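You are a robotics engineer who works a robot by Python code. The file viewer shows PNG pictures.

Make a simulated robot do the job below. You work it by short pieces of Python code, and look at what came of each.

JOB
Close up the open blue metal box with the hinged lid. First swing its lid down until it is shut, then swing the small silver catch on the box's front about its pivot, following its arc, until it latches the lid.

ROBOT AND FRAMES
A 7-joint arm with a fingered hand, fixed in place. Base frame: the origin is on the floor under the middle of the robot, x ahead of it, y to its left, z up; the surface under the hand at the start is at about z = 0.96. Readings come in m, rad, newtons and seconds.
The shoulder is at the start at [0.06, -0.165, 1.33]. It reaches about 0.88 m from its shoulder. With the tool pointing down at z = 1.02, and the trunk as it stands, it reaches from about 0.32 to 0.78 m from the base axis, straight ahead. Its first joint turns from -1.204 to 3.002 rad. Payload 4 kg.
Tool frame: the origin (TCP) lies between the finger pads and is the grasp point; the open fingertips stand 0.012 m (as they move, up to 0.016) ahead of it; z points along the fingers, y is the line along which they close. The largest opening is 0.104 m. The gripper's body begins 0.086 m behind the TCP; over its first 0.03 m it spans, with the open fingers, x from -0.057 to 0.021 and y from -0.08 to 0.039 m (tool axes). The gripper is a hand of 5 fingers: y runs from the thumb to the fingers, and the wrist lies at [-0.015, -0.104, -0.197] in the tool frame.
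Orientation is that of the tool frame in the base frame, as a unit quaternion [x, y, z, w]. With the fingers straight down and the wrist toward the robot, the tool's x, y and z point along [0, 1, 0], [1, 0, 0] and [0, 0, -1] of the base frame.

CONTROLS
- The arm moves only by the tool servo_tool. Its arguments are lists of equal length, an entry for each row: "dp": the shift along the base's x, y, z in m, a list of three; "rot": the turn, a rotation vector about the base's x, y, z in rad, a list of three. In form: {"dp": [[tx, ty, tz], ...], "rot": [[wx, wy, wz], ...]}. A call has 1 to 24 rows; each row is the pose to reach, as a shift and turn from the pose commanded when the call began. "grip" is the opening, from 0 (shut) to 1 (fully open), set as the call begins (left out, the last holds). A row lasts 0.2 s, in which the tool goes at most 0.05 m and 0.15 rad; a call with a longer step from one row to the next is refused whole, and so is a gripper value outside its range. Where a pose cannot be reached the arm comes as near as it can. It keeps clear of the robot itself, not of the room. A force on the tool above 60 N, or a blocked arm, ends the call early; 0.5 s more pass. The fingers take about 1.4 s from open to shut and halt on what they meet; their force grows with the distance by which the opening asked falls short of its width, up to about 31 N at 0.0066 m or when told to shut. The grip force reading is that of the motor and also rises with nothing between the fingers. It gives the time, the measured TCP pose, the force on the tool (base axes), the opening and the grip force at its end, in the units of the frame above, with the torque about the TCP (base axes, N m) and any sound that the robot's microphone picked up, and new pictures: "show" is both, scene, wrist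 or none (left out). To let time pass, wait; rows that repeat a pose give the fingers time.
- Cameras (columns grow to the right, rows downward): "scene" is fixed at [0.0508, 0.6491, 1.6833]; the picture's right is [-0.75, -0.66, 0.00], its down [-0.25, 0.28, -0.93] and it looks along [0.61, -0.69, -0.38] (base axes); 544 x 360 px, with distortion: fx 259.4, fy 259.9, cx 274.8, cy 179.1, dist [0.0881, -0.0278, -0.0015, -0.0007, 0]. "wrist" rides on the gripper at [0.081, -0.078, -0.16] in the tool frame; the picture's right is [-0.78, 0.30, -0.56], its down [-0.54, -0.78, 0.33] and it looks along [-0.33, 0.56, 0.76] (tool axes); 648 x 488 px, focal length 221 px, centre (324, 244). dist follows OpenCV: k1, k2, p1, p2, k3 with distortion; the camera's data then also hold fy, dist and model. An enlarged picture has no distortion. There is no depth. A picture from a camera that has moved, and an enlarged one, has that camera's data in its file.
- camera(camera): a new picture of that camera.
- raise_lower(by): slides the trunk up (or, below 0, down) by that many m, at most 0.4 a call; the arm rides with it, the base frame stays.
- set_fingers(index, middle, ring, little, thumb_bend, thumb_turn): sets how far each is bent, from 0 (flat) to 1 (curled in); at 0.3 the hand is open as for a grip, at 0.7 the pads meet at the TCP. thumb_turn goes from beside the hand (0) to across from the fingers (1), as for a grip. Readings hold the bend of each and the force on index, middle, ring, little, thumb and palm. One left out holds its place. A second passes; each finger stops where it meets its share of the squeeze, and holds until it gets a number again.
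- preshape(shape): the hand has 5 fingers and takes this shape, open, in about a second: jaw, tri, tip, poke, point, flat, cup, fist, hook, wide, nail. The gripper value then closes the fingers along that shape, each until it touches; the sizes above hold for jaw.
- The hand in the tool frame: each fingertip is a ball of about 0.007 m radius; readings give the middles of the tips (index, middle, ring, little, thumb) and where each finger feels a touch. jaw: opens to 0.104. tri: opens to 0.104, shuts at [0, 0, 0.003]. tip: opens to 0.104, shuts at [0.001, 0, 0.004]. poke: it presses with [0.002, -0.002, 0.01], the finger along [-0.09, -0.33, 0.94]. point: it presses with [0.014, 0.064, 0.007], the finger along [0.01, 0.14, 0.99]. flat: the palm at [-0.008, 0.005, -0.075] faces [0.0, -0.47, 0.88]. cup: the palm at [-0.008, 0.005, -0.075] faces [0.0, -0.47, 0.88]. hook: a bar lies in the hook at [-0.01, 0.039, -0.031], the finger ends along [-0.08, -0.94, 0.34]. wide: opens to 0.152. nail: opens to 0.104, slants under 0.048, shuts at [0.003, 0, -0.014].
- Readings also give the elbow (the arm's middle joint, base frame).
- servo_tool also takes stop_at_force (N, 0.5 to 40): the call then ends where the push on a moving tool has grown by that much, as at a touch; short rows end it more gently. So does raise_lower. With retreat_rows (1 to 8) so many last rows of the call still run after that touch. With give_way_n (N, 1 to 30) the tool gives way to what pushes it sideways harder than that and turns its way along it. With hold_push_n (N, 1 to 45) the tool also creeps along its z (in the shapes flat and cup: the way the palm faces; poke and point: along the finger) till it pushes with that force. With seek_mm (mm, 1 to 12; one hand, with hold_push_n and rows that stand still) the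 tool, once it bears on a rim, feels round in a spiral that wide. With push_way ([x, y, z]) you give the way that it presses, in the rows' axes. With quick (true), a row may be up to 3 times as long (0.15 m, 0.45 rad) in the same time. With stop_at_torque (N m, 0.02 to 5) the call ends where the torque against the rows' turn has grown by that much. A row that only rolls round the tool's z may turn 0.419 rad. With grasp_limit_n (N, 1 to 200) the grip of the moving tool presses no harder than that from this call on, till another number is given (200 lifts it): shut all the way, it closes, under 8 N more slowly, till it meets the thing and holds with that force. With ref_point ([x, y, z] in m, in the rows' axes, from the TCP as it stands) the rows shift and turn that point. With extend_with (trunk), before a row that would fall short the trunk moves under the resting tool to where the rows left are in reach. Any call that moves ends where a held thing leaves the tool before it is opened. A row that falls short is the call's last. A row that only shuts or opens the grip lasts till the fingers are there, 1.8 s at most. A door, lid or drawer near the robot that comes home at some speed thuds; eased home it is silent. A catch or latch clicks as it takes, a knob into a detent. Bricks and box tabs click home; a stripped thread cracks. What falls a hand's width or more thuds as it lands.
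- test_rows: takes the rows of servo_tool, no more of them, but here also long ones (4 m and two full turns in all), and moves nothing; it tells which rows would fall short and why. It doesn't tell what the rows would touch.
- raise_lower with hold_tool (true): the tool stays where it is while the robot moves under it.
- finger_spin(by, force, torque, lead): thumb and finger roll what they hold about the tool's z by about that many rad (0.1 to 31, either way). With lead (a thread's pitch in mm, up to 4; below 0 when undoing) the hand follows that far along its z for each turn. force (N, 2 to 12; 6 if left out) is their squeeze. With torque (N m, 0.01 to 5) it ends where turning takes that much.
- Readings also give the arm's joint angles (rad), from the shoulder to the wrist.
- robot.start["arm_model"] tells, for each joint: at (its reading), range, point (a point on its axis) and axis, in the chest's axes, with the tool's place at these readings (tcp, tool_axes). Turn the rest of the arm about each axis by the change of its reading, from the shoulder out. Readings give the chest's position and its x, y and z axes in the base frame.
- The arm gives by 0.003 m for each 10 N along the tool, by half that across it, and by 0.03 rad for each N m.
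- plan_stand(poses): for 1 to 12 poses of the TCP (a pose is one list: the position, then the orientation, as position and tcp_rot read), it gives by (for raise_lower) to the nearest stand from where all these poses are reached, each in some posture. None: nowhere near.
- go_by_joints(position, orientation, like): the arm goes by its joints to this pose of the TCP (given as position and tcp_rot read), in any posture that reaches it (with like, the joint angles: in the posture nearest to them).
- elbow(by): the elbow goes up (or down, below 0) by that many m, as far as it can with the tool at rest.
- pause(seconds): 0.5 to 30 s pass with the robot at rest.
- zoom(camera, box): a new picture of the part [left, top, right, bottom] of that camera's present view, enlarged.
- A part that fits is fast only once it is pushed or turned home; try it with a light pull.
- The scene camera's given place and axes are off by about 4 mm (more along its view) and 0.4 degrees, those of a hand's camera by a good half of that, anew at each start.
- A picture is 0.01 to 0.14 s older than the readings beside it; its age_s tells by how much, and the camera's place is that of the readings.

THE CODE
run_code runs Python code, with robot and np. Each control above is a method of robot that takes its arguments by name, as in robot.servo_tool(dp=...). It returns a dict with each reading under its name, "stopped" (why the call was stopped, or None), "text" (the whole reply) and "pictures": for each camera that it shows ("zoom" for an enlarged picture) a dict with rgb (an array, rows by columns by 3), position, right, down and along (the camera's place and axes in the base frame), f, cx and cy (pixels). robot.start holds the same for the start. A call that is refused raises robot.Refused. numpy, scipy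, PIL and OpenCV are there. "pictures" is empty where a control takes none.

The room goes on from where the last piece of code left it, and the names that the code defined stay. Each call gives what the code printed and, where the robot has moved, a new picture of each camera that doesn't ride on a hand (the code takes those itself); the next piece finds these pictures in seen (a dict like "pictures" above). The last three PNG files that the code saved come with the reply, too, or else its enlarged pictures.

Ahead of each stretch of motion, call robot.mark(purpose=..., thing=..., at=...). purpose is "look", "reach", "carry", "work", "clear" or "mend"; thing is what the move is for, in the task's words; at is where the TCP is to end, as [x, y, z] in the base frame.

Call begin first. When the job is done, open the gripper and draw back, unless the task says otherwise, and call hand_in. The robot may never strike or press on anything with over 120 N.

Request:
begin()

```text
The code runs in /workdir/runs/start0.
t: 0.0
position: [0.3738, -0.0862, 1.3292]
tcp_rot: [0.708, 0.706, 0.0, -0.002]
ft_force: [0.9, -0.4, -0.3]
torque: [-0.01, 0.01, 0.01]
opening: 0.1034
finger_force: 0.2
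shape: jaw
bend: [0.3, 0.3, 0.3, 0.3, 0.3, 0.97]
finger forces: [0.1, 0.1, 0.1, 0.0, 0.0, 0.0]
fingertips: [[0.006, 0.0584, 0.0028], [-0.0117, 0.0595, 0.0044], [-0.0289, 0.0585, -0.0011], [-0.0427, 0.0565, -0.0186], [-0.0004, -0.059, 0.0025]]
joint angles: [2.162, 0.867, -1.386, 2.346, -1.496, 1.7, -1.663]
elbow: [0.2491, -0.4118, 1.4647]
trunk travel left (down, up): [-0.825, 0.085]
chest position: [0.0028, -0.0025, 1.3298]
chest axes: [[1.0, -0.0004, -0.0018], [0.0004, 1.0, 0.0026], [0.0018, -0.0026, 1.0]]
at 0 s; pictures: scene
```

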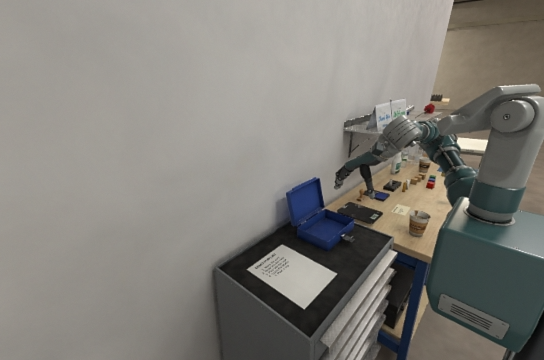

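```python
import numpy as np, cv2
from PIL import Image
print({k:(v if k!='pictures' else None) for k,v in robot.start.items() if k!='text'})
z=robot.zoom(camera='scene',box=[270,165,380,260])
p=z['pictures']['zoom']; print({k:v for k,v in p.items() if k!='rgb'}, p['rgb'].shape)
Image.fromarray(p['rgb']).save('z1.png'); Z1=p
w=robot.camera(camera='wrist')
p=w['pictures']['wrist']; print({k:v for k,v in p.items() if k!='rgb'}, p['rgb'].shape)
Image.fromarray(p['rgb']).save('w1.png'); W1=p
```

```text
{'stopped': None, 't': 0.0, 'position': [0.3738, -0.0862, 1.3292], 'tcp_rot': [0.708, 0.706, 0.0, -0.002], 'ft_force': [0.9, -0.4, -0.3], 'torque': [-0.01, 0.01, 0.01], 'opening': 0.1034, 'finger_force': 0.2, 'shape': 'jaw', 'bend': [0.3, 0.3, 0.3, 0.3, 0.3, 0.97], 'finger forces': [0.1, 0.1, 0.1, 0.0, 0.0, 0.0], 'fingertips': [[0.006, 0.0584, 0.0028], [-0.0117, 0.0595, 0.0044], [-0.0289, 0.0585, -0.0011], [-0.0427, 0.0565, -0.0186], [-0.0004, -0.059, 0.0025]], 'joint angles': [2.162, 0.867, -1.386, 2.346, -1.496, 1.7, -1.663], 'elbow': [0.2491, -0.4118, 1.4647], 'trunk travel left (down, up)': [-0.825, 0.085], 'chest position': [0.0028, -0.0025, 1.3298], 'chest axes': [[1.0, -0.0004, -0.0018], [0.0004, 1.0, 0.0026], [0.0018, -0.0026, 1.0]], 'pictures': None, 'arm_model': {'at': [2.16211, 0.86778, -1.38597, 2.34502, -1.49645, 1.69925, -1.66347], 'range': [[-1.15192, 2.96706], [-0.40143, 2.56563], [-2.56563, 2.56563], [0.03491, 2.51327], [-2.86234, 2.86234], [-2.00713, 2.00713], [-3.00197, 3.00197]], 'point': [[0.0576, -0.0916, 0.0002], [0.0576, -0.1616, 0.0004], [0.1123, -0.2393, 0.0375], [0.2502, -0.4079, 0.1353], [0.2648, -0.3087, 0.1642], [0.264, -0.0937, 0.1976], [0.2972, -0.0939, 0.1538]], 'axis': [[0.0, -1.0, 0.0026], [0.559, -0.0021, -0.8292], [0.536, -0.762, 0.3633],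 [-0.6657, -0.1169, 0.737], [-0.0036, 0.9881, 0.1535], [-0.7936, 0.0905, -0.6017], [0.6039, -0.0035, -0.7971]], 'slides': [False, False, False, False, False, False, False], 'tcp': [0.369, -0.0796, 0.0006], 'tool_axes': [[0.0005, 1.0, -0.004], [1.0, -0.0005, 0.0026], [0.0026, -0.004, -1.0]]}}
{'position': array([0.0508, 0.6491, 1.6833]), 'right': array([-0.7478, -0.664 ,  0.    ]), 'down': array([-0.2511,  0.2828, -0.9257]), 'along': array([ 0.6146, -0.6922, -0.3783]), 'f': 986.6, 'cx': 83.6, 'cy': 53.3, 'age_s': 0.092} (358, 544, 3)
{'position': array([ 0.2962, -0.0057,  1.4897]), 'right': array([ 0.2949, -0.7771,  0.556 ]), 'down': array([-0.7777, -0.5333, -0.3328]), 'along': array([ 0.5552, -0.3343, -0.7616]), 'f': 221.3, 'cx': 324.0, 'cy': 244.0, 'age_s': 0.027} (488, 648, 3)
at 0 s; pictures: z1.png, w1.png
```

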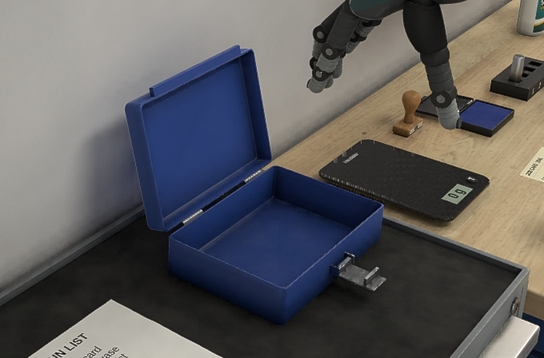

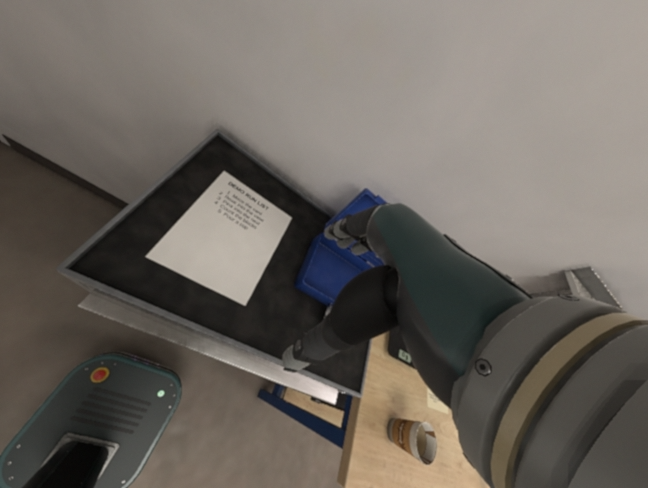

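```python
def save(p,name,s=2):
    im=Image.fromarray(p['rgb']); im=im.resize((im.width*s,im.height*s),Image.BICUBIC); im.save(name)
def info(p): return {k:v for k,v in p.items() if k!='rgb'}
z=robot.zoom(camera='scene',box=[280,172,370,256]); Z2=z['pictures']['zoom']; print(info(Z2),Z2['rgb'].shape); save(Z2,'z2.png',2)
z=robot.zoom(camera='scene',box=[330,225,366,249]); Z3=z['pictures']['zoom']; print(info(Z3),Z3['rgb'].shape); save(Z3,'z3.png',2)
z=robot.zoom(camera='wrist',box=[270,170,430,330]); Z4=z['pictures']['zoom']; print(info(Z4),Z4['rgb'].shape); save(Z4,'z4.png',2)
```

```text
{'position': array([0.0508, 0.6491, 1.6833]), 'right': array([-0.7478, -0.664 ,  0.    ]), 'down': array([-0.2511,  0.2828, -0.9257]), 'along': array([ 0.6146, -0.6922, -0.3783]), 'f': 1115.8, 'cx': 58.1, 'cy': 30.3, 'age_s': 0.092} (358, 544, 3)
{'position': array([0.0508, 0.6491, 1.6833]), 'right': array([-0.7478, -0.664 ,  0.    ]), 'down': array([-0.2511,  0.2828, -0.9257]), 'along': array([ 0.6146, -0.6922, -0.3783]), 'f': 3894.4, 'cx': -815.7, 'cy': -680.3, 'age_s': 0.092} (358, 544, 3)
{'position': array([ 0.2962, -0.0057,  1.4897]), 'right': array([ 0.2949, -0.7771,  0.556 ]), 'down': array([-0.7777, -0.5333, -0.3328]), 'along': array([ 0.5552, -0.3343, -0.7616]), 'f': 674.8, 'cx': 244.7, 'cy': 225.7, 'age_s': 0.027} (488, 648, 3)
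at 0 s; pictures: z2.png, z3.png, z4.png
```

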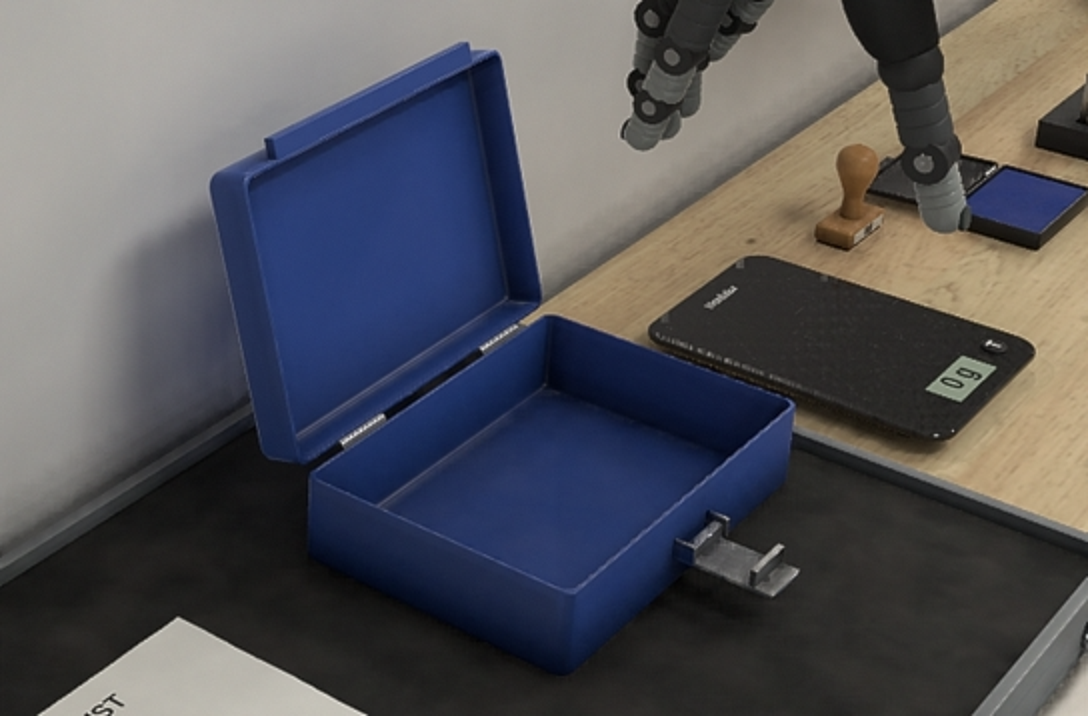

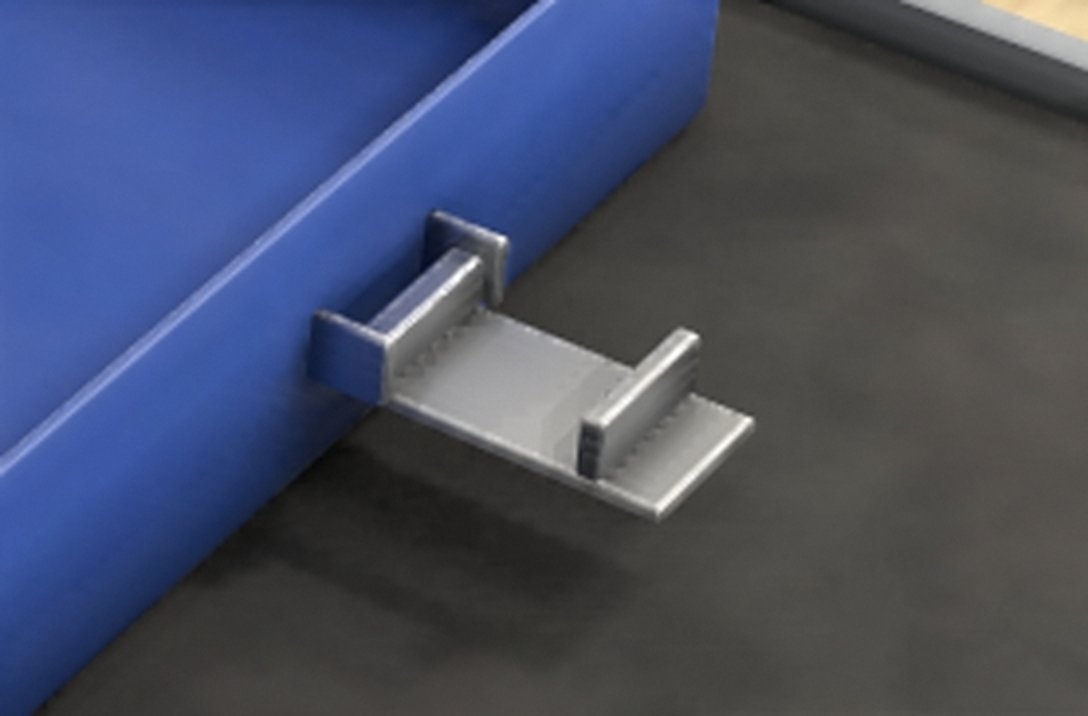

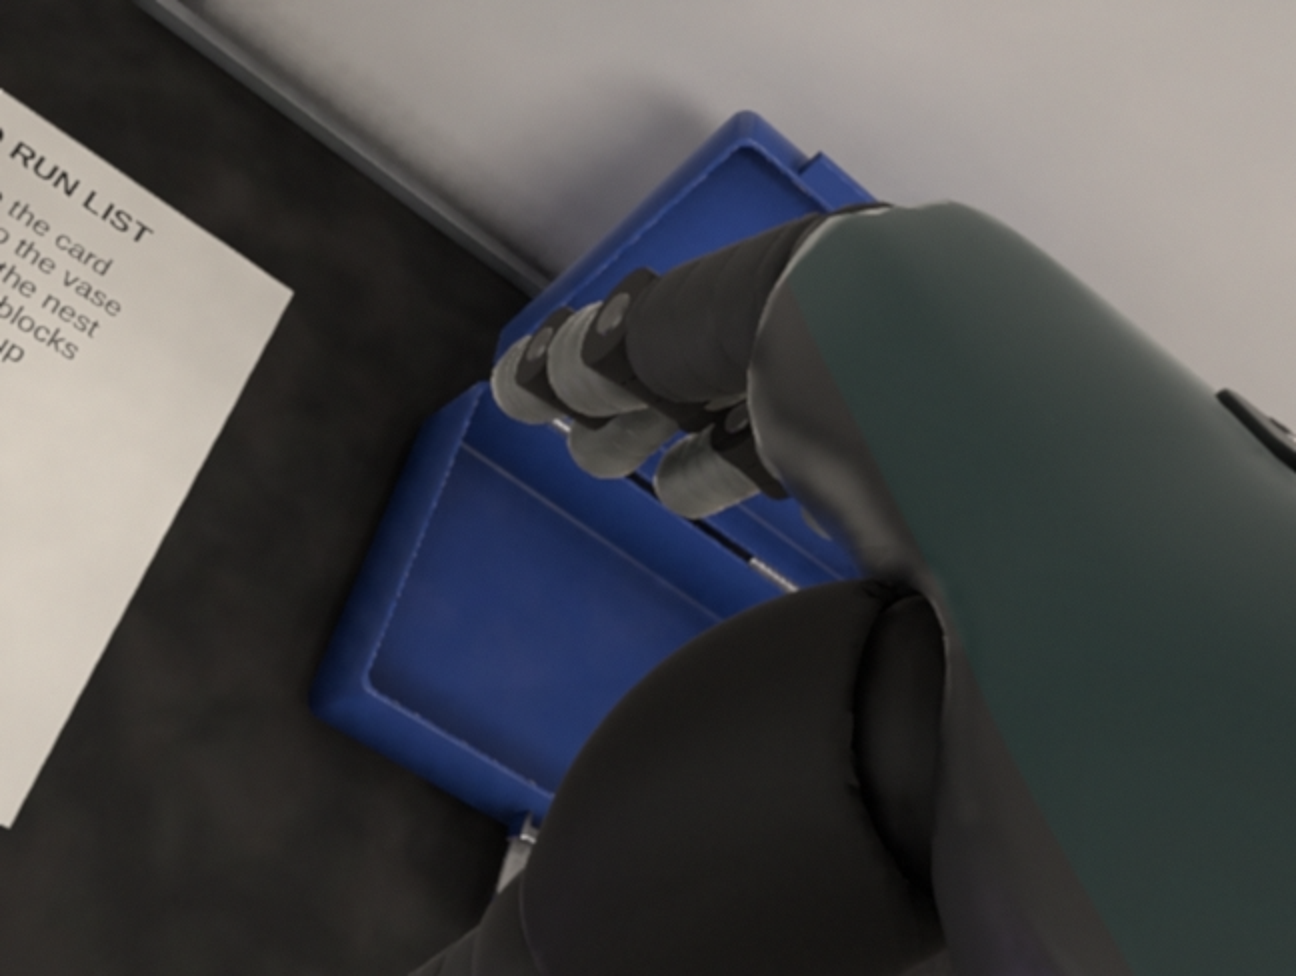

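```python
def ray(p,u,v,s=1):
    u=(u+0.5)/s-0.5; v=(v+0.5)/s-0.5
    d=np.array(p['along'])+np.array(p['right'])*(u-p['cx'])/p['f']+np.array(p['down'])*(v-p['cy'])/p['f']
    return np.array(p['position']),d/np.linalg.norm(d)
def tri(rs):
    A=np.zeros((3,3));b=np.zeros(3)
    for o,d in rs:
        M=np.eye(3)-np.outer(d,d);A+=M;b+=M@o
    x=np.linalg.solve(A,b)
    return x,[np.linalg.norm(np.cross(x-o,d)) for o,d in rs]
def onz(r,z):
    o,d=r; return o+d*(z-o[2])/d[2]
def proj(p,X,s=1):
    q=np.array(X)-p['position']; zc=q@p['along']
    return np.array([(q@p['right'])/zc*p['f']+p['cx']+0.5,(q@p['down'])/zc*p['f']+p['cy']+0.5])*s-0.5
np.set_printoptions(precision=4,suppress=True)
for n,a,b in [('FLtop',(574,593),(368,690)),('BLtop',(312,474),(484,385)),('FLbot',(567,674),(312,708)),('lidFL',(247,178),(746,143)),('lipL',(272,140),(822,152)),('paper',(179,617),(294,292)),('hinge1R',(385,416),(572,432)),('hinge2L',(481,349),(752,562))]:
    x,e=tri([ray(Z2,*a,2),ray(Z4,*b,2)]); print(n,x,np.round(e,4))
```

```text
FLtop [ 0.5049 -0.202   1.014 ] [0.0048 0.0048]
BLtop [ 0.6637 -0.1967  1.0194] [0.0042 0.0042]
FLbot [ 0.5053 -0.2009  0.9655] [0.0059 0.0059]
lidFL [ 0.7095 -0.1947  1.1826] [0.0027 0.0027]
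lipL [ 0.7125 -0.2183  1.1978] [0.0046 0.0046]
paper [ 0.6847 -0.1092  0.9648] [0.0054 0.0054]
hinge1R [ 0.6437 -0.2318  1.0499] [0.0064 0.0064]
hinge2L [ 0.6659 -0.3657  1.0244] [0.0044 0.0044]
at 0 s; pictures: none, as the robot has not moved
```

```python
z=robot.zoom(camera='scene',box=[282,174,330,206]); Z5=z['pictures']['zoom']; print(info(Z5),Z5['rgb'].shape); save(Z5,'z5.png',2)
z=robot.zoom(camera='scene',box=[288,204,336,236]); Z6=z['pictures']['zoom']; print(info(Z6),Z6['rgb'].shape); save(Z6,'z6.png',2)
z=robot.zoom(camera='scene',box=[312,218,360,250]); Z7=z['pictures']['zoom']; print(info(Z7),Z7['rgb'].shape); save(Z7,'z7.png',2)
for n,a in [('FLtop',(574,593)),('BLtop',(312,474)),('BRtop',(549,315)),('FRtop',(795,402))]:
    print(n,onz(ray(Z2,*a,2),1.014))
for n,a in [('FLbot',(567,674)),('BLbot',(308,556)),('FRbot',(789,482)),('paper',(179,617))]:
    print(n,onz(ray(Z2,*a,2),0.962))
```

```text
{'position': array([0.0508, 0.6491, 1.6833]), 'right': array([-0.7478, -0.664 ,  0.    ]), 'down': array([-0.2511,  0.2828, -0.9257]), 'along': array([ 0.6146, -0.6922, -0.3783]), 'f': 2908.9, 'cx': -76.8, 'cy': 57.1, 'age_s': 0.092} (358, 544, 3)
{'position': array([0.0508, 0.6491, 1.6833]), 'right': array([-0.7478, -0.664 ,  0.    ]), 'down': array([-0.2511,  0.2828, -0.9257]), 'along': array([ 0.6146, -0.6922, -0.3783]), 'f': 2916.0, 'cx': -144.7, 'cy': -278.2, 'age_s': 0.092} (358, 544, 3)
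{'position': array([0.0508, 0.6491, 1.6833]), 'right': array([-0.7478, -0.664 ,  0.    ]), 'down': array([-0.2511,  0.2828, -0.9257]), 'along': array([ 0.6146, -0.6922, -0.3783]), 'f': 2923.2, 'cx': -412.2, 'cy': -433.7, 'age_s': 0.092} (358, 544, 3)
FLtop [ 0.4995 -0.2011  1.014 ]
BLtop [ 0.663  -0.2009  1.014 ]
BRtop [ 0.6613 -0.4423  1.014 ]
FRtop [ 0.5002 -0.4466  1.014 ]
FLbot [ 0.5009 -0.2044  0.962 ]
BLbot [ 0.6624 -0.1993  0.962 ]
FRbot [ 0.4969 -0.4453  0.962 ]
paper [ 0.68   -0.1094  0.962 ]
at 0 s; pictures: z5.png, z6.png, z7.png
```

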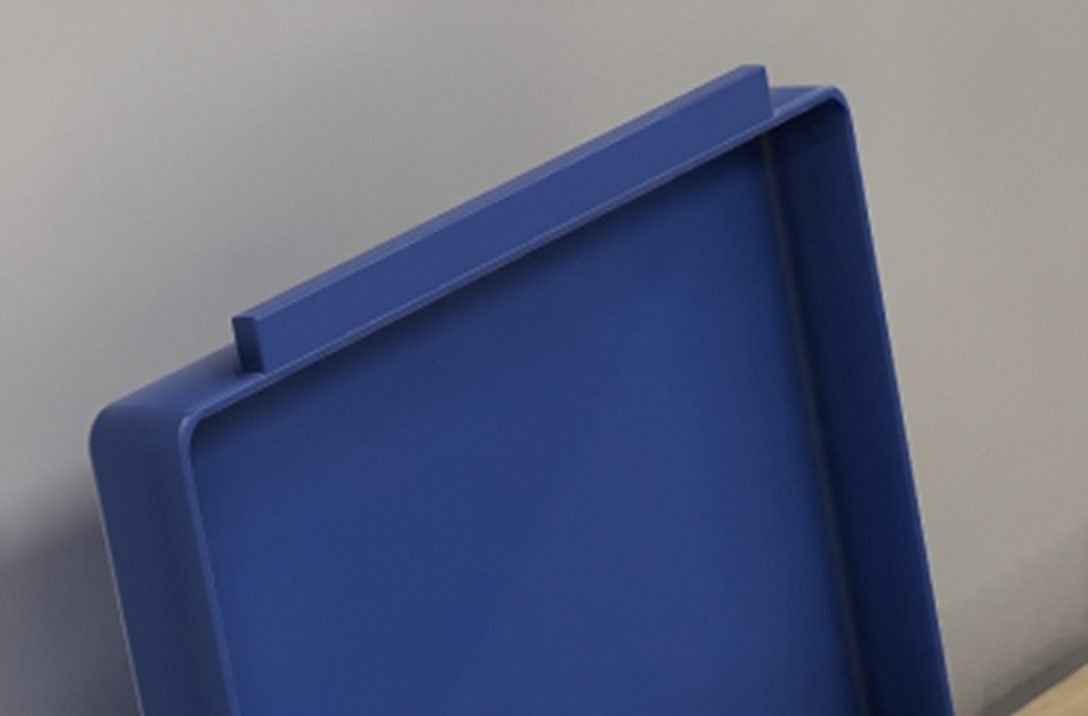

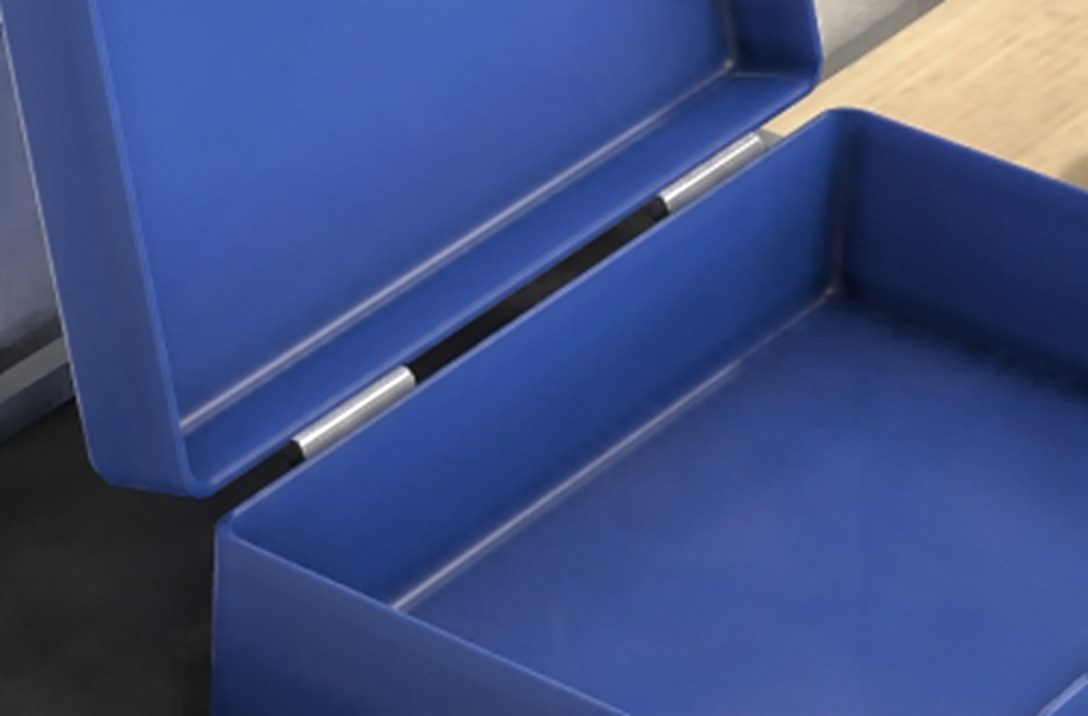

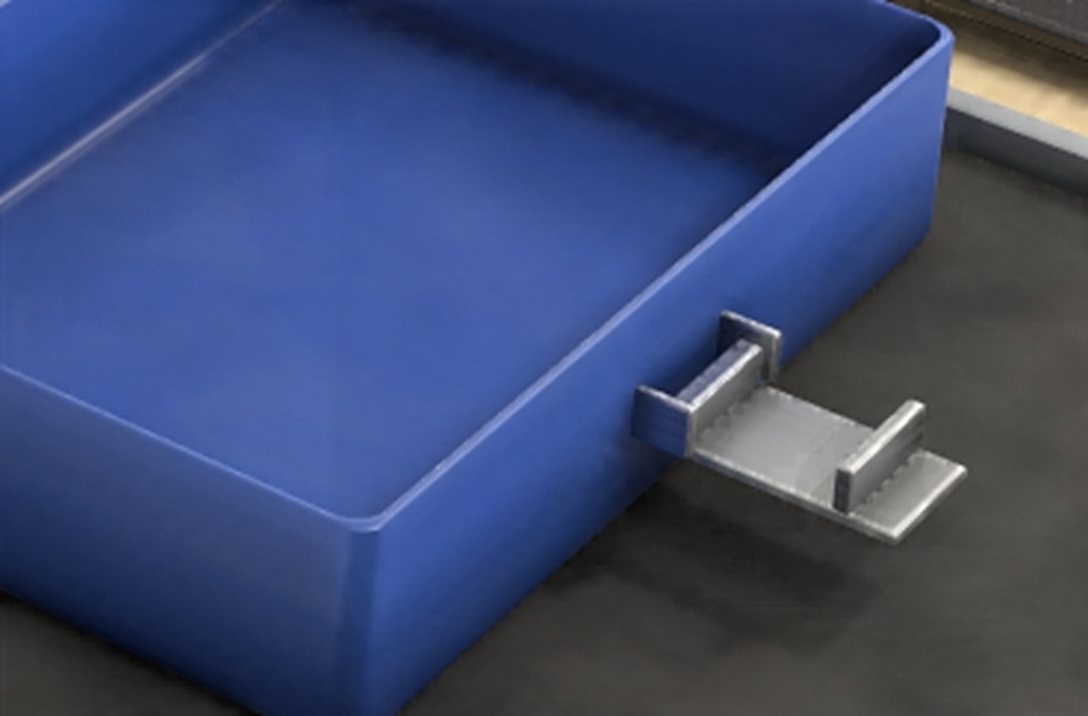

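```python
def onx(r,x):
    o,d=r; return o+d*(x-o[0])/d[0]
def ony(r,y):
    o,d=r; return o+d*(y-o[1])/d[1]
print('bracket')
for n,a in [('Ltop',(318,312)),('Lbot',(309,378)),('Rtop',(435,211))]:
    print(n,onx(ray(Z3,*a,2),0.498))
yL=onx(ray(Z3,318,312,2),0.498)[1]; yR=onx(ray(Z3,435,211,2),0.498)[1]
for n,a in [('Ltopfront',(386,338)),('Lbotfront',(384,405))]:
    print(n,ony(ray(Z3,*a,2),yL))
print('Rtopfront',ony(ray(Z3,506,238,2),yR))
yl=yL-0.003; yr=yR+0.003
for n,a in [('plate tip L',(658,514)),('plate base L',(392,398)),('tooth top L',(592,420)),('tooth bot L',(592,478))]:
    print(n,ony(ray(Z3,*a,2),yl))
for n,a in [('plate tip R',(754,420)),('plate base R',(486,308)),('tooth top R',(690,331)),('tooth bot R',(696,395)),('hub top R',(470,252))]:
    print(n,ony(ray(Z3,*a,2),yr))
print('lid')
for n,a in [('rim FL',(186,422)),('top FL',(92,425))]:
    print(n,ony(ray(Z5,*a,2),-0.200))
for n,a in [('rim BL',(198,497)),('top BL',(98,474))]:
    print(n,ony(ray(Z6,*a,2),-0.200))
print('rim FR',ony(ray(Z5,845,94,2),-0.446))
for y in (-0.222,-0.224,-0.226):
  for n,a in [('lip base',(262,372)),('lip tip',(256,318)),('lip tip back',(233,318))]:
    print(n,ony(ray(Z5,*a,2),y))
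print('lipR',onx(ray(Z5,765,67,2),0.712))
for a in [(298,449),(410,376),(663,203),(760,141)]:
    print('hinge',onz(ray(Z6,*a,2),1.014))
# back rim of cabinet
for a in [(0,568),(245,408)]:
    print('rim',onz(ray(Z2,*a,2),0.975))
for a in [(0,550),(560,275),(990,5)]:
    print('wall line',onz(ray(Z2,*a,2),0.975),onz(ray(Z2,*a,2),0.9))
for a in [(800,432),(1085,535),(1060,580),(965,716)]:
    print('cab rim',onz(ray(Z2,*a,2),0.975))
```

```text
bracket
Ltop [ 0.498  -0.3057  0.9926]
Lbot [ 0.498  -0.3052  0.9808]
Rtop [ 0.498  -0.3432  0.9922]
Ltopfront [ 0.4865 -0.3057  0.9931]
Lbotfront [ 0.4856 -0.3057  0.9813]
Rtopfront [ 0.4859 -0.3432  0.9926]
plate tip L [ 0.4418 -0.3087  0.9806]
plate base L [ 0.4858 -0.3087  0.9809]
tooth top L [ 0.4538 -0.3087  0.9918]
tooth bot L [ 0.4527 -0.3087  0.9819]
plate tip R [ 0.4416 -0.3402  0.9809]
plate base R [ 0.4864 -0.3402  0.9809]
tooth top R [ 0.4534 -0.3402  0.9917]
tooth bot R [ 0.4512 -0.3402  0.9811]
hub top R [ 0.4901 -0.3402  0.9896]
lid
rim FL [ 0.7123 -0.2     1.1767]
top FL [ 0.7369 -0.2     1.1683]
rim BL [ 0.6686 -0.2     1.0185]
top BL [ 0.6949 -0.2     1.013 ]
rim FR [ 0.7118 -0.446   1.1745]
lip base [ 0.7099 -0.222   1.181 ]
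lip tip [ 0.7119 -0.222   1.1926]
lip tip back [ 0.7178 -0.222   1.1908]
lip base [ 0.7114 -0.224   1.1799]
lip tip [ 0.7134 -0.224   1.1915]
lip tip back [ 0.7193 -0.224   1.1897]
lip base [ 0.7129 -0.226   1.1787]
lip tip [ 0.7149 -0.226   1.1904]
lip tip back [ 0.7209 -0.226   1.1886]
lipR [ 0.712  -0.4108  1.1917]
hinge [ 0.6682 -0.2349  1.014 ]
hinge [ 0.6675 -0.275   1.014 ]
hinge [ 0.6679 -0.3758  1.014 ]
hinge [ 0.667  -0.4157  1.014 ]
rim [ 0.7688 -0.0648  0.975 ]
rim [ 0.7732 -0.2819  0.975 ]
wall line [ 0.7805 -0.0768  0.975 ] [ 0.8578 -0.1536  0.9   ]
wall line [ 0.7211 -0.5596  0.975 ] [ 0.7921 -0.6876  0.9   ]
wall line [ 0.7057 -1.2645  0.975 ] [ 0.7751 -1.4671  0.9   ]
cab rim [ 0.5085 -0.4803  0.975 ]
cab rim [ 0.3426 -0.4847  0.975 ]
cab rim [ 0.3373 -0.4334  0.975 ]
cab rim [ 0.3305 -0.2898  0.975 ]
at 0 s; pictures: none, as the robot has not moved
```

```python
from scipy.spatial.transform import Rotation as Rot
st=robot.start
R0=Rot.from_quat(st['tcp_rot']); P0=np.array(st['position'])
tips=[P0+R0.apply(t) for t in st['fingertips']]
z=robot.zoom(camera='scene',box=[326,166,380,202]); Z8=z['pictures']['zoom']
def draw(p,pts,name,s=2,lines=()):
    im=cv2.resize(p['rgb'],None,fx=s,fy=s,interpolation=cv2.INTER_CUBIC).copy()
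    for X,r in pts:
        uv=proj(p,X,s); zc=(np.array(X)-p['position'])@p['along']
        cv2.circle(im,(int(round(uv[0]*8)),int(round(uv[1]*8))),int(max(1,r*p['f']*s/zc)*8),(255,0,0),1,cv2.LINE_AA,3)
    for A,B in lines:
        a=proj(p,A,s);b=proj(p,B,s)
        cv2.line(im,(int(a[0]*8),int(a[1]*8)),(int(b[0]*8),int(b[1]*8)),(0,255,0),1,cv2.LINE_AA,3)
    Image.fromarray(im).save(name)
draw(Z8,[(t,0.007) for t in tips],'a.png')
z=robot.zoom(camera='wrist',box=[0,100,260,300]); Z9=z['pictures']['zoom']; save(Z9,'b.png',2)
z=robot.zoom(camera='wrist',box=[250,200,450,400]); Z10=z['pictures']['zoom']; draw(Z10,[(t,0.007) for t in tips],'c.png')
```

```text
at 0 s; pictures: a.png, b.png, c.png
```

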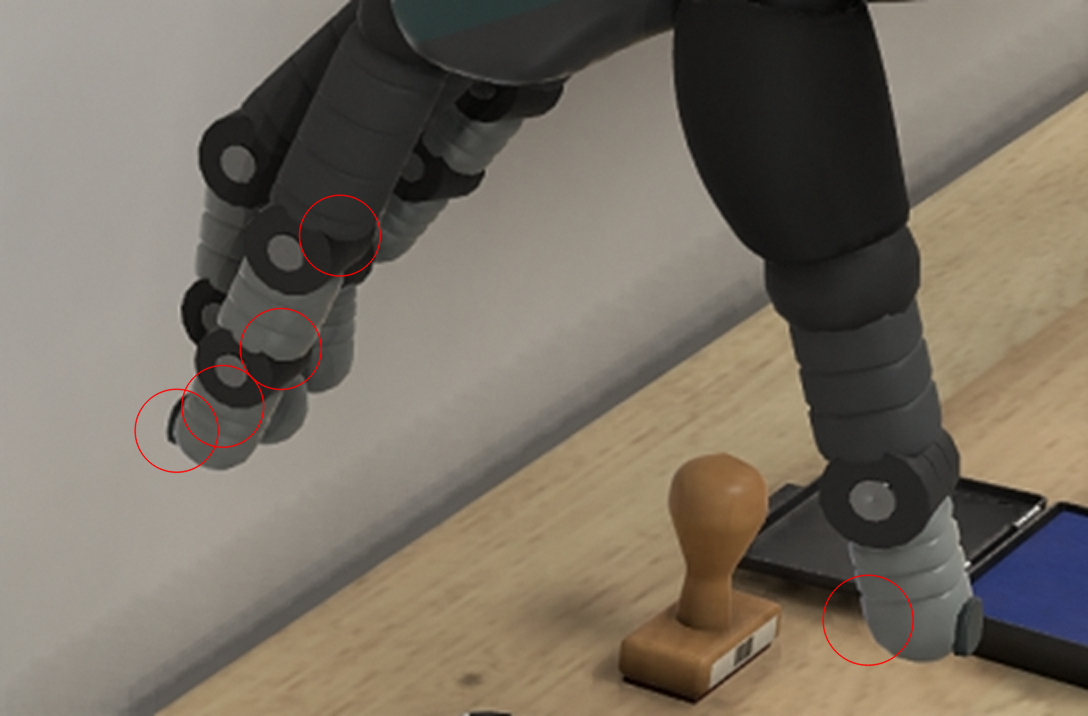

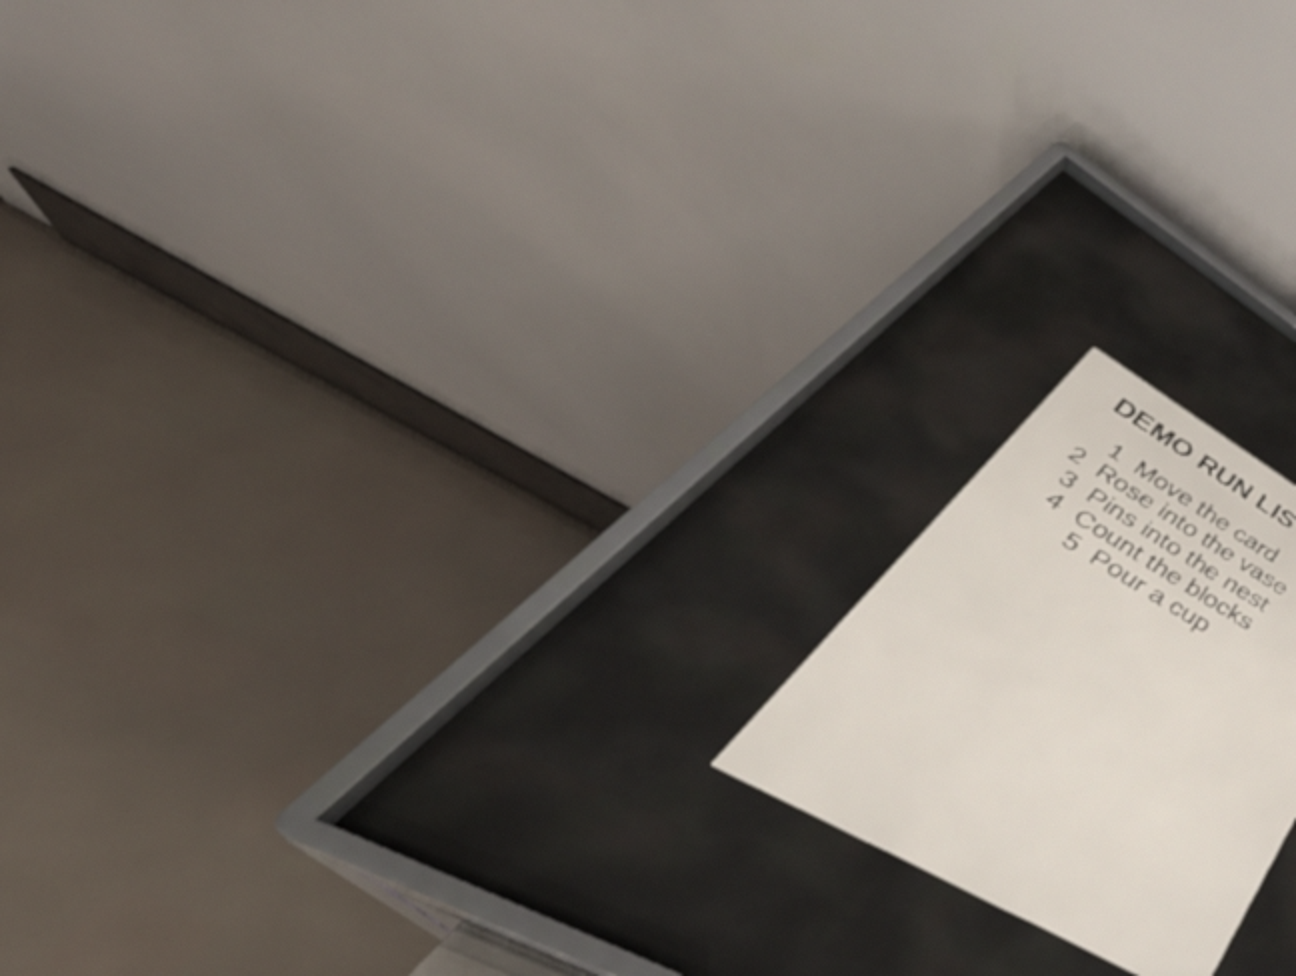

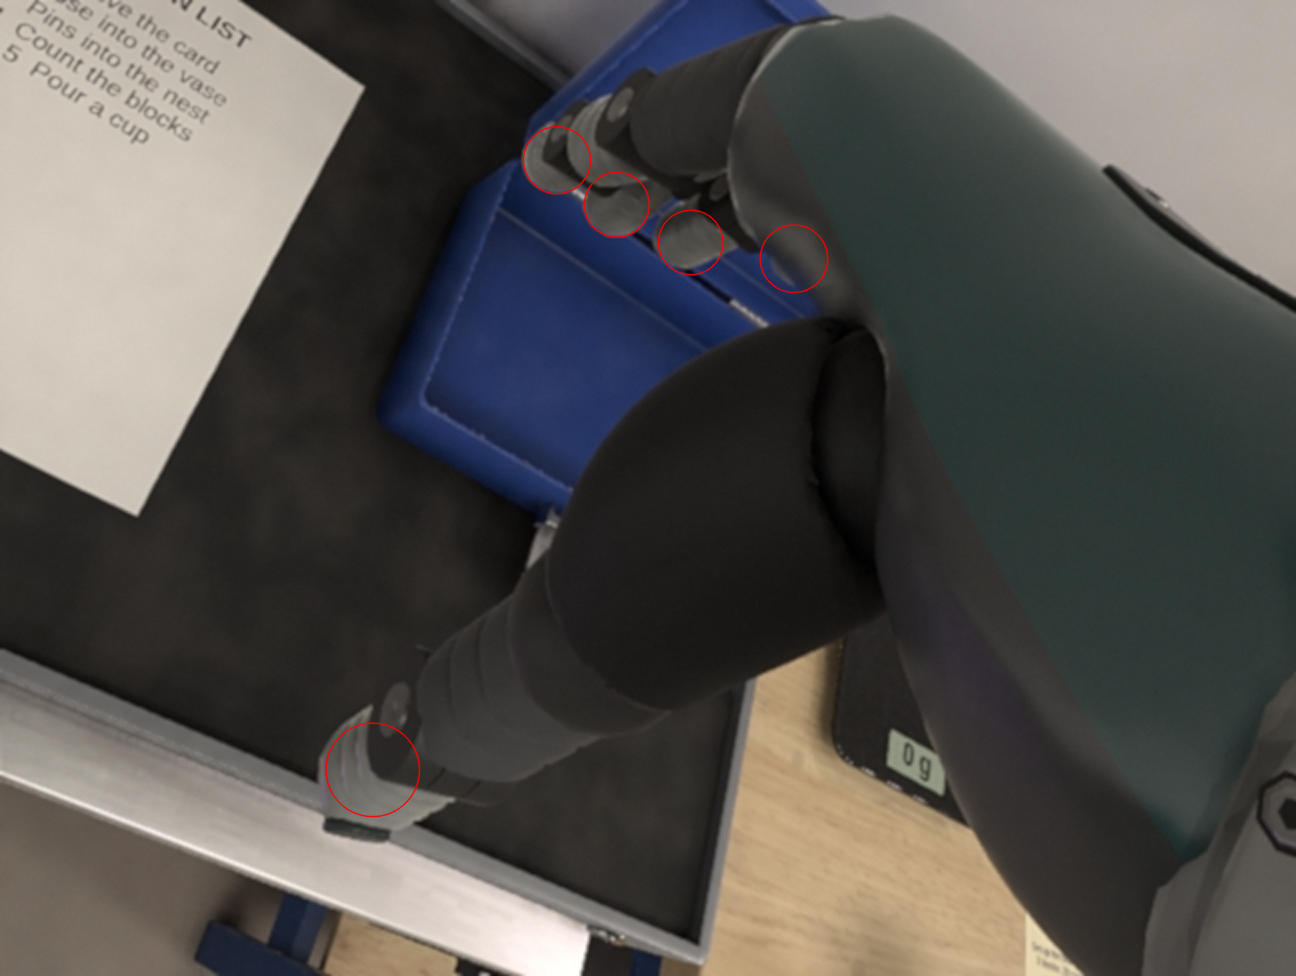

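```python
z=robot.zoom(camera='scene',box=[208,236,344,326]); Z11=z['pictures']['zoom']; save(Z11,'a.png',2)
z=robot.zoom(camera='wrist',box=[120,150,320,320]); Z12=z['pictures']['zoom']; save(Z12,'b.png',2)
z=robot.zoom(camera='scene',box=[345,195,435,255]); Z13=z['pictures']['zoom']; save(Z13,'c.png',2)
```

```text
at 0 s; pictures: a.png, b.png, c.png
```

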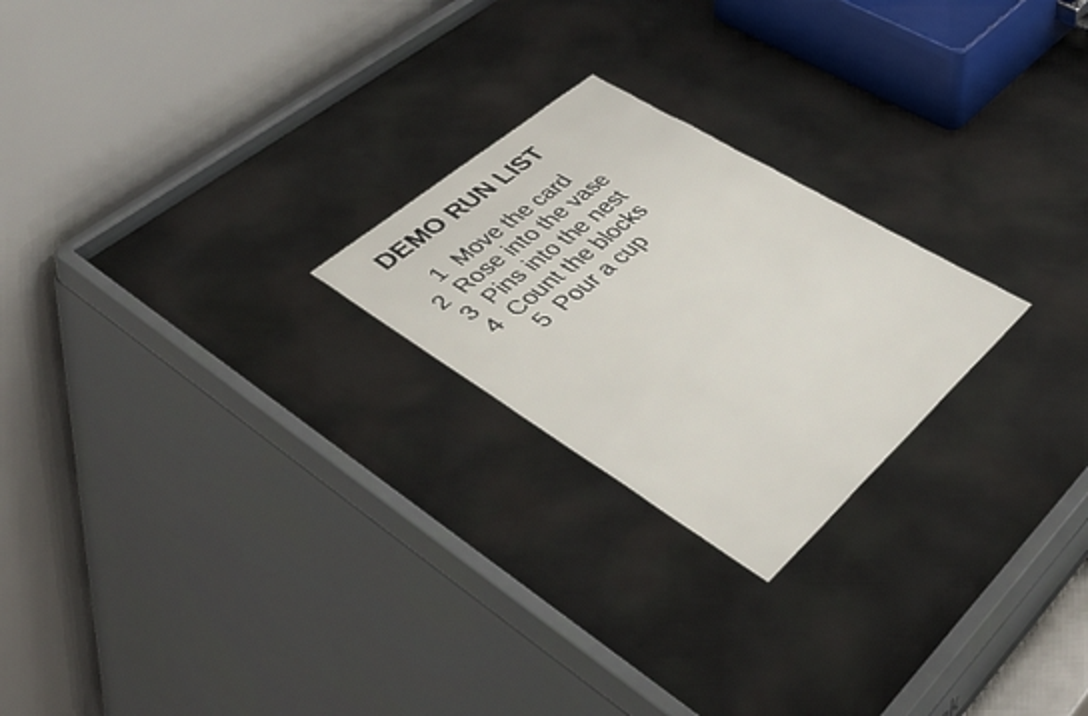

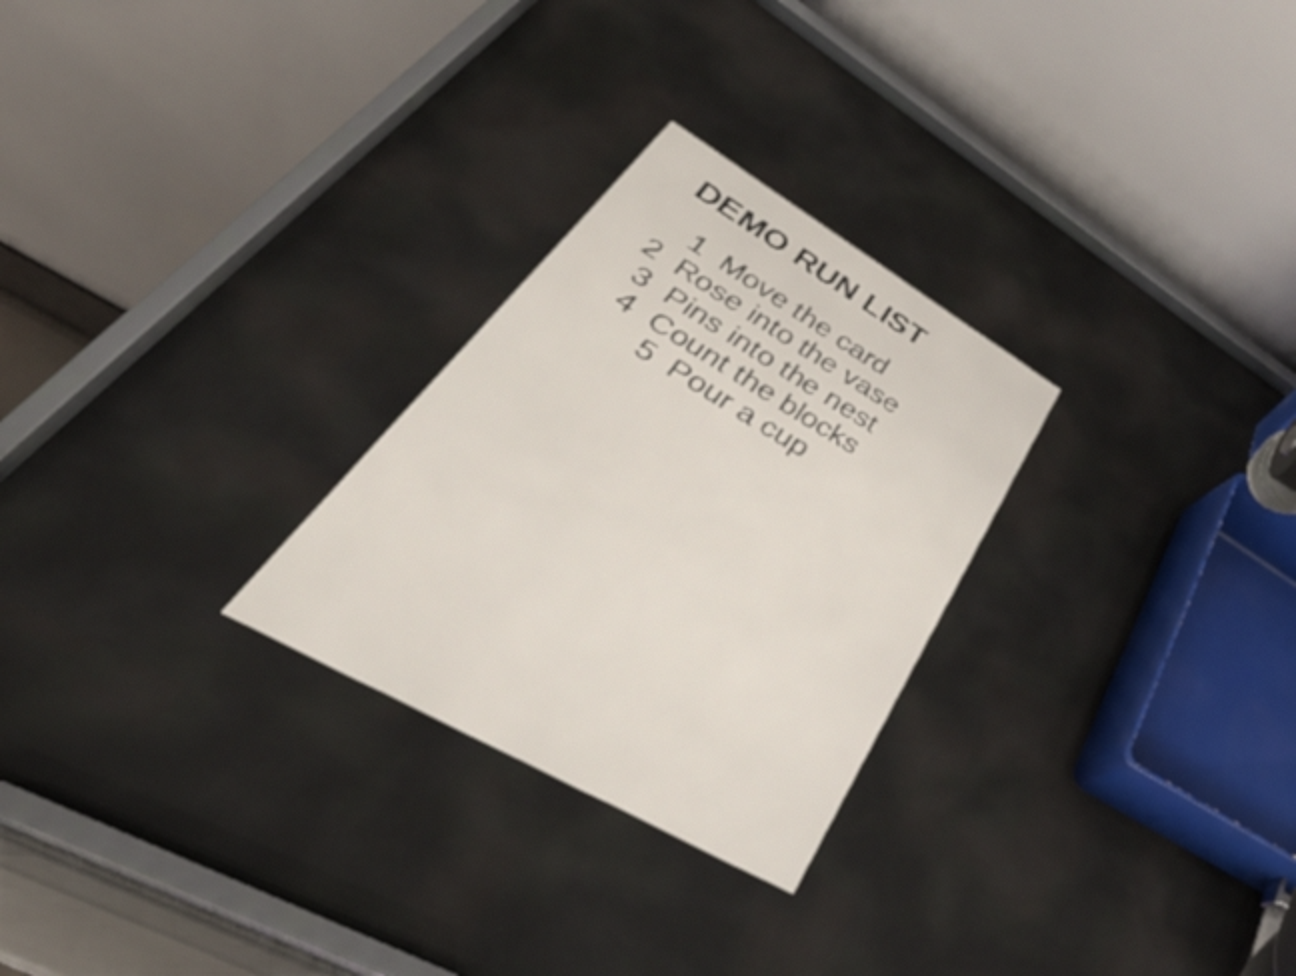

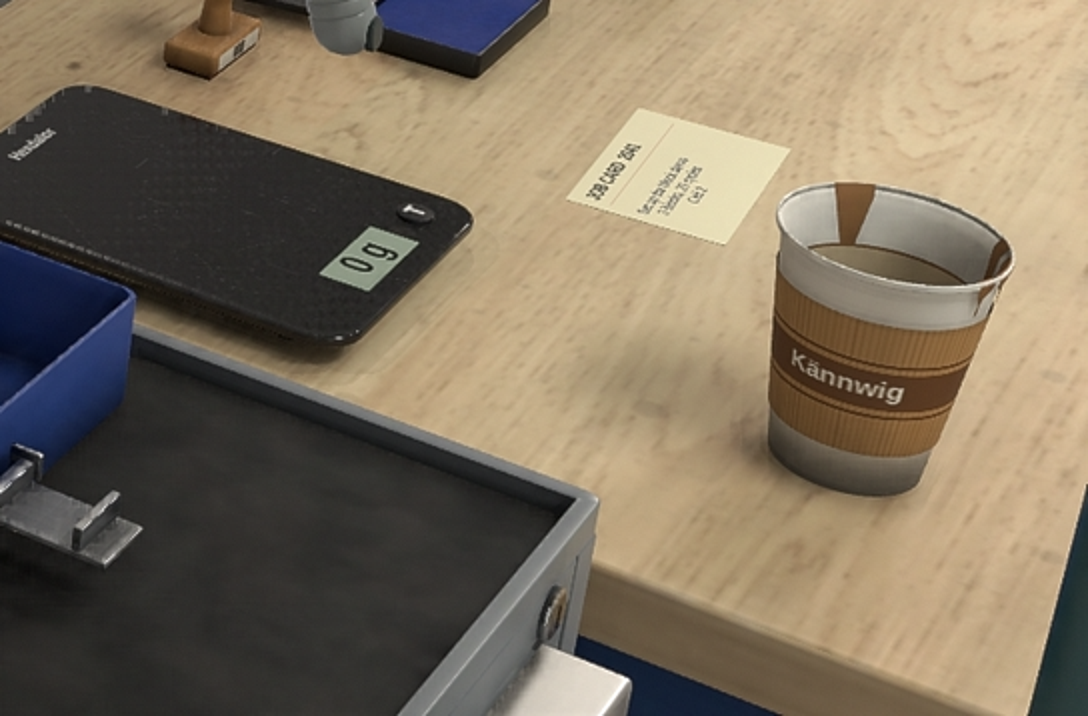

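```python
from scipy.optimize import least_squares
def corr(p,par,kind):
    # par: rot(3) in camera axes, trans(3) in camera axes
    B=np.array([p['right'],p['down'],p['along']]).T
    U,_,Vt=np.linalg.svd(B); B=U@Vt
    B2=B@Rot.from_rotvec(par[:3]).as_matrix()
    q=dict(p); q['right'],q['down'],q['along']=B2.T; q['position']=np.array(p['position'])+B@par[3:6]
    return q
obs=[ # name, (pic,kind,uv)
 ('p1',[(Z11,'s',(593,74)),(Z12,'w',(1061,389))]),
 ('p2',[(Z11,'s',(310,273)),(Z12,'w',(672,120))]),
 ('p3',[(Z11,'s',(768,582)),(Z12,'w',(221,612))]),
 ('p4',[(Z11,'s',(1032,305)),(Z12,'w',(794,894))]),
 ('c1',[(Z11,'s',(73,250)),(Z9,'w',(1065,156))]),
 ('c2',[(Z13,'s',(577,499)),(Z10,'w',(701,946))]),
 ('FL',[(Z2,'s',(574,592)),(Z4,'w',(368,690))]),
 ('lidFL',[(Z2,'s',(247,179)),(Z4,'w',(746,143))]),
 ('lip',[(Z5,'s',(233,318)),(Z4,'w',(821,152))]),
 ('scale0',[(Z13,'s',(369,259)),(Z10,'w',(917,762))]),
]
known=[(tips[0],[(Z8,'s',(217,428)),(Z10,'w',(555,161))]),(tips[1],[(Z8,'s',(266,404)),(Z10,'w',(616,204))]),(tips[2],[(Z8,'s',(316,351)),(Z10,'w',(686,239))]),(tips[4],[(Z8,'s',(917,612)),(Z10,'w',(370,775))])]
def ba(obs,known,extra=None):
    X0=np.array([tri([ray(p,*uv,2) for p,k,uv in o])[0] for n,o in obs])
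    def res(v):
        cs={'s':v[:6],'w':v[6:12]}; X=v[12:].reshape(-1,3); r=[]
        r+=list(v[:3]/0.005)+list(v[3:6]/[0.003,0.003,0.006])+list(v[6:9]/0.003)+list(v[9:12]/[0.0018,0.0018,0.003])
        for (n,o),x in zip(obs,X):
            for p,k,uv in o:
                q=corr(p,cs[k],k); r+=list((proj(q,x,2)-uv)/(2*p['f'])/(0.0006 if n[0] in 'pc' else 0.0015))
        for x,o in known:
            for p,k,uv in o:
                q=corr(p,cs[k],k); d=np.linalg.norm(x-p['position']); r+=list((proj(q,x,2)-uv)/(2*p['f'])*d/0.001)
        zs=X[:4,2]; r+=list((zs-zs.mean())/0.0003)
        r+=[(X[4,2]-X[5,2])/0.0005]
        if extra: r+=extra(X)
        return np.array(r)
    s=least_squares(res,np.r_[np.zeros(12),X0.ravel()])
    C=np.linalg.inv(s.jac.T@s.jac); sd=np.sqrt(np.diag(C))
    print('cost',s.cost,'n',len(s.fun)); print(s.x[:6],s.x[6:12])
    for (n,o),x,e in zip(obs,s.x[12:].reshape(-1,3),sd[12:].reshape(-1,3)): print(n,x,e)
    return s
s=ba(obs,known); CS=s.x[:6]; CW=s.x[6:12]
X=s.x[12:].reshape(-1,3); print([np.linalg.norm(X[i]-X[(i+1)%4]) for i in range(4)])
w9=corr(Z9,CW,'w')
for a in [(70,242),(596,530),(0,203),(50,226)]: print('floor',onz(ray(w9,*a,2),0))
```

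```text
cost 7.100137851714801 n 73
[ 0.0042 -0.0055  0.0047 -0.0016  0.0027  0.0013] [-0.0028 -0.0017  0.0002  0.0006 -0.0003  0.0012]
p1 [ 0.6945 -0.1109  0.9581] [0.0026 0.0017 0.0029]
p2 [0.6945 0.1068 0.9581] [0.0026 0.0014 0.0029]
p3 [0.4138 0.1071 0.9581] [0.0013 0.0013 0.0029]
p4 [ 0.4134 -0.1105  0.9581] [0.0012 0.0015 0.0029]
c1 [0.7872 0.1804 0.9661] [0.0032 0.0017 0.0031]
c2 [ 0.3407 -0.4878  0.966 ] [0.0013 0.004  0.0032]
FL [ 0.5109 -0.2032  1.0099] [0.0023 0.0025 0.0042]
lidFL [ 0.7236 -0.2015  1.1739] [0.0042 0.0026 0.0031]
lip [ 0.7343 -0.2293  1.186 ] [0.0045 0.0029 0.0031]
scale0 [ 0.5082 -0.7101  0.9128] [0.0047 0.0143 0.0104]
[np.float64(0.21760604498842104), np.float64(0.2806442027077495), np.float64(0.217526208222334), np.float64(0.28111427836685327)]
floor [0.7992 1.0389 0.    ]
floor [0.7962 0.5578 0.    ]
floor [0.8001 1.0942 0.    ]
floor [0.8037 1.0586 0.    ]
at 0 s; pictures: none, as the robot has not moved
```

```python
def extra(X):
    return [(np.linalg.norm(X[i]-X[(i+1)%4])-L)/0.0004 for i,L in enumerate([0.2159,0.2794,0.2159,0.2794])]
s=ba(obs,known,extra); CS=s.x[:6]; CW=s.x[6:12]
X=s.x[12:].reshape(-1,3); zs=X[:4,2].mean()
S=lambda p: corr(p,CS,'s'); Wc=lambda p: corr(p,CW,'w')
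z2,z3,z5,z6=S(Z2),S(Z3),S(Z5),S(Z6)
for n,a in [('FLbot',(567,674)),('BLbot',(308,556)),('FRbot',(789,482))]:
    print(n,onz(ray(z2,*a,2),zs))
for zt in (1.012,1.014):
  for n,a in [('FLtop',(574,593)),('BLtop',(312,474)),('BRtop',(549,315)),('FRtop',(795,402))]:
    print(n,onz(ray(z2,*a,2),zt))
  for a in [(298,449),(410,376),(663,203),(760,141)]:
    print('hinge',onz(ray(z6,*a,2),zt))
  print('wrist hinge',onz(ray(Wc(Z4),752,562,2),zt),onz(ray(Wc(Z4),795,587,2),zt), 'front',onz(ray(Wc(Z4),450,735,2),zt),onz(ray(Wc(Z4),550,793,2),zt))
print('cup',onz(ray(S(Z13),845,455,2),0.9),onz(ray(S(Z13),895,235,2),1.0))
```

```text
cost 8.317815943586206 n 77
[ 0.0046 -0.0053  0.005  -0.0006  0.003   0.0054] [-0.0025 -0.0023  0.0009  0.0007 -0.0002  0.0015]
p1 [ 0.6923 -0.1098  0.9611] [0.001  0.0014 0.0012]
p2 [0.6926 0.1063 0.961 ] [0.0011 0.0014 0.0012]
p3 [0.4133 0.1067 0.9611] [0.001  0.0012 0.0012]
p4 [ 0.4129 -0.1094  0.961 ] [0.0009 0.0012 0.0012]
c1 [0.7846 0.1796 0.9691] [0.0016 0.0015 0.0016]
c2 [ 0.3405 -0.4841  0.9691] [0.0012 0.0026 0.0017]
FL [ 0.5098 -0.2018  1.0124] [0.0019 0.0022 0.0035]
lidFL [ 0.7214 -0.2004  1.1753] [0.0035 0.0023 0.0028]
lip [ 0.732  -0.228   1.1873] [0.0038 0.0026 0.0028]
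scale0 [ 0.5063 -0.7032  0.9173] [0.0043 0.0128 0.0094]
FLbot [ 0.5117 -0.2037  0.961 ]
BLbot [ 0.674  -0.1996  0.961 ]
FRbot [ 0.5082 -0.4438  0.961 ]
FLtop [ 0.5105 -0.2017  1.012 ]
BLtop [ 0.6752 -0.2027  1.012 ]
BRtop [ 0.6741 -0.4442  1.012 ]
FRtop [ 0.5118 -0.4468  1.012 ]
hinge [ 0.6805 -0.2367  1.012 ]
hinge [ 0.6799 -0.2769  1.012 ]
hinge [ 0.6806 -0.3777  1.012 ]
hinge [ 0.6797 -0.4176  1.012 ]
wrist hinge [ 0.6789 -0.3755  1.012 ] [ 0.6819 -0.4064  1.012 ] front [ 0.5109 -0.2437  1.012 ] [ 0.5112 -0.2981  1.012 ]
FLtop [ 0.5091 -0.1991  1.014 ]
BLtop [ 0.6734 -0.2001  1.014 ]
BRtop [ 0.6722 -0.4409  1.014 ]
FRtop [ 0.5104 -0.4435  1.014 ]
hinge [ 0.6786 -0.234   1.014 ]
hinge [ 0.678  -0.2741  1.014 ]
hinge [ 0.6787 -0.3746  1.014 ]
hinge [ 0.6778 -0.4144  1.014 ]
wrist hinge [ 0.6773 -0.3739  1.014 ] [ 0.6803 -0.4047  1.014 ] front [ 0.51   -0.2427  1.014 ] [ 0.5103 -0.2969  1.014 ]
cup [ 0.2924 -0.7046  0.9   ] [ 0.2958 -0.7245  1.    ]
at 0 s; pictures: none, as the robot has not moved
```

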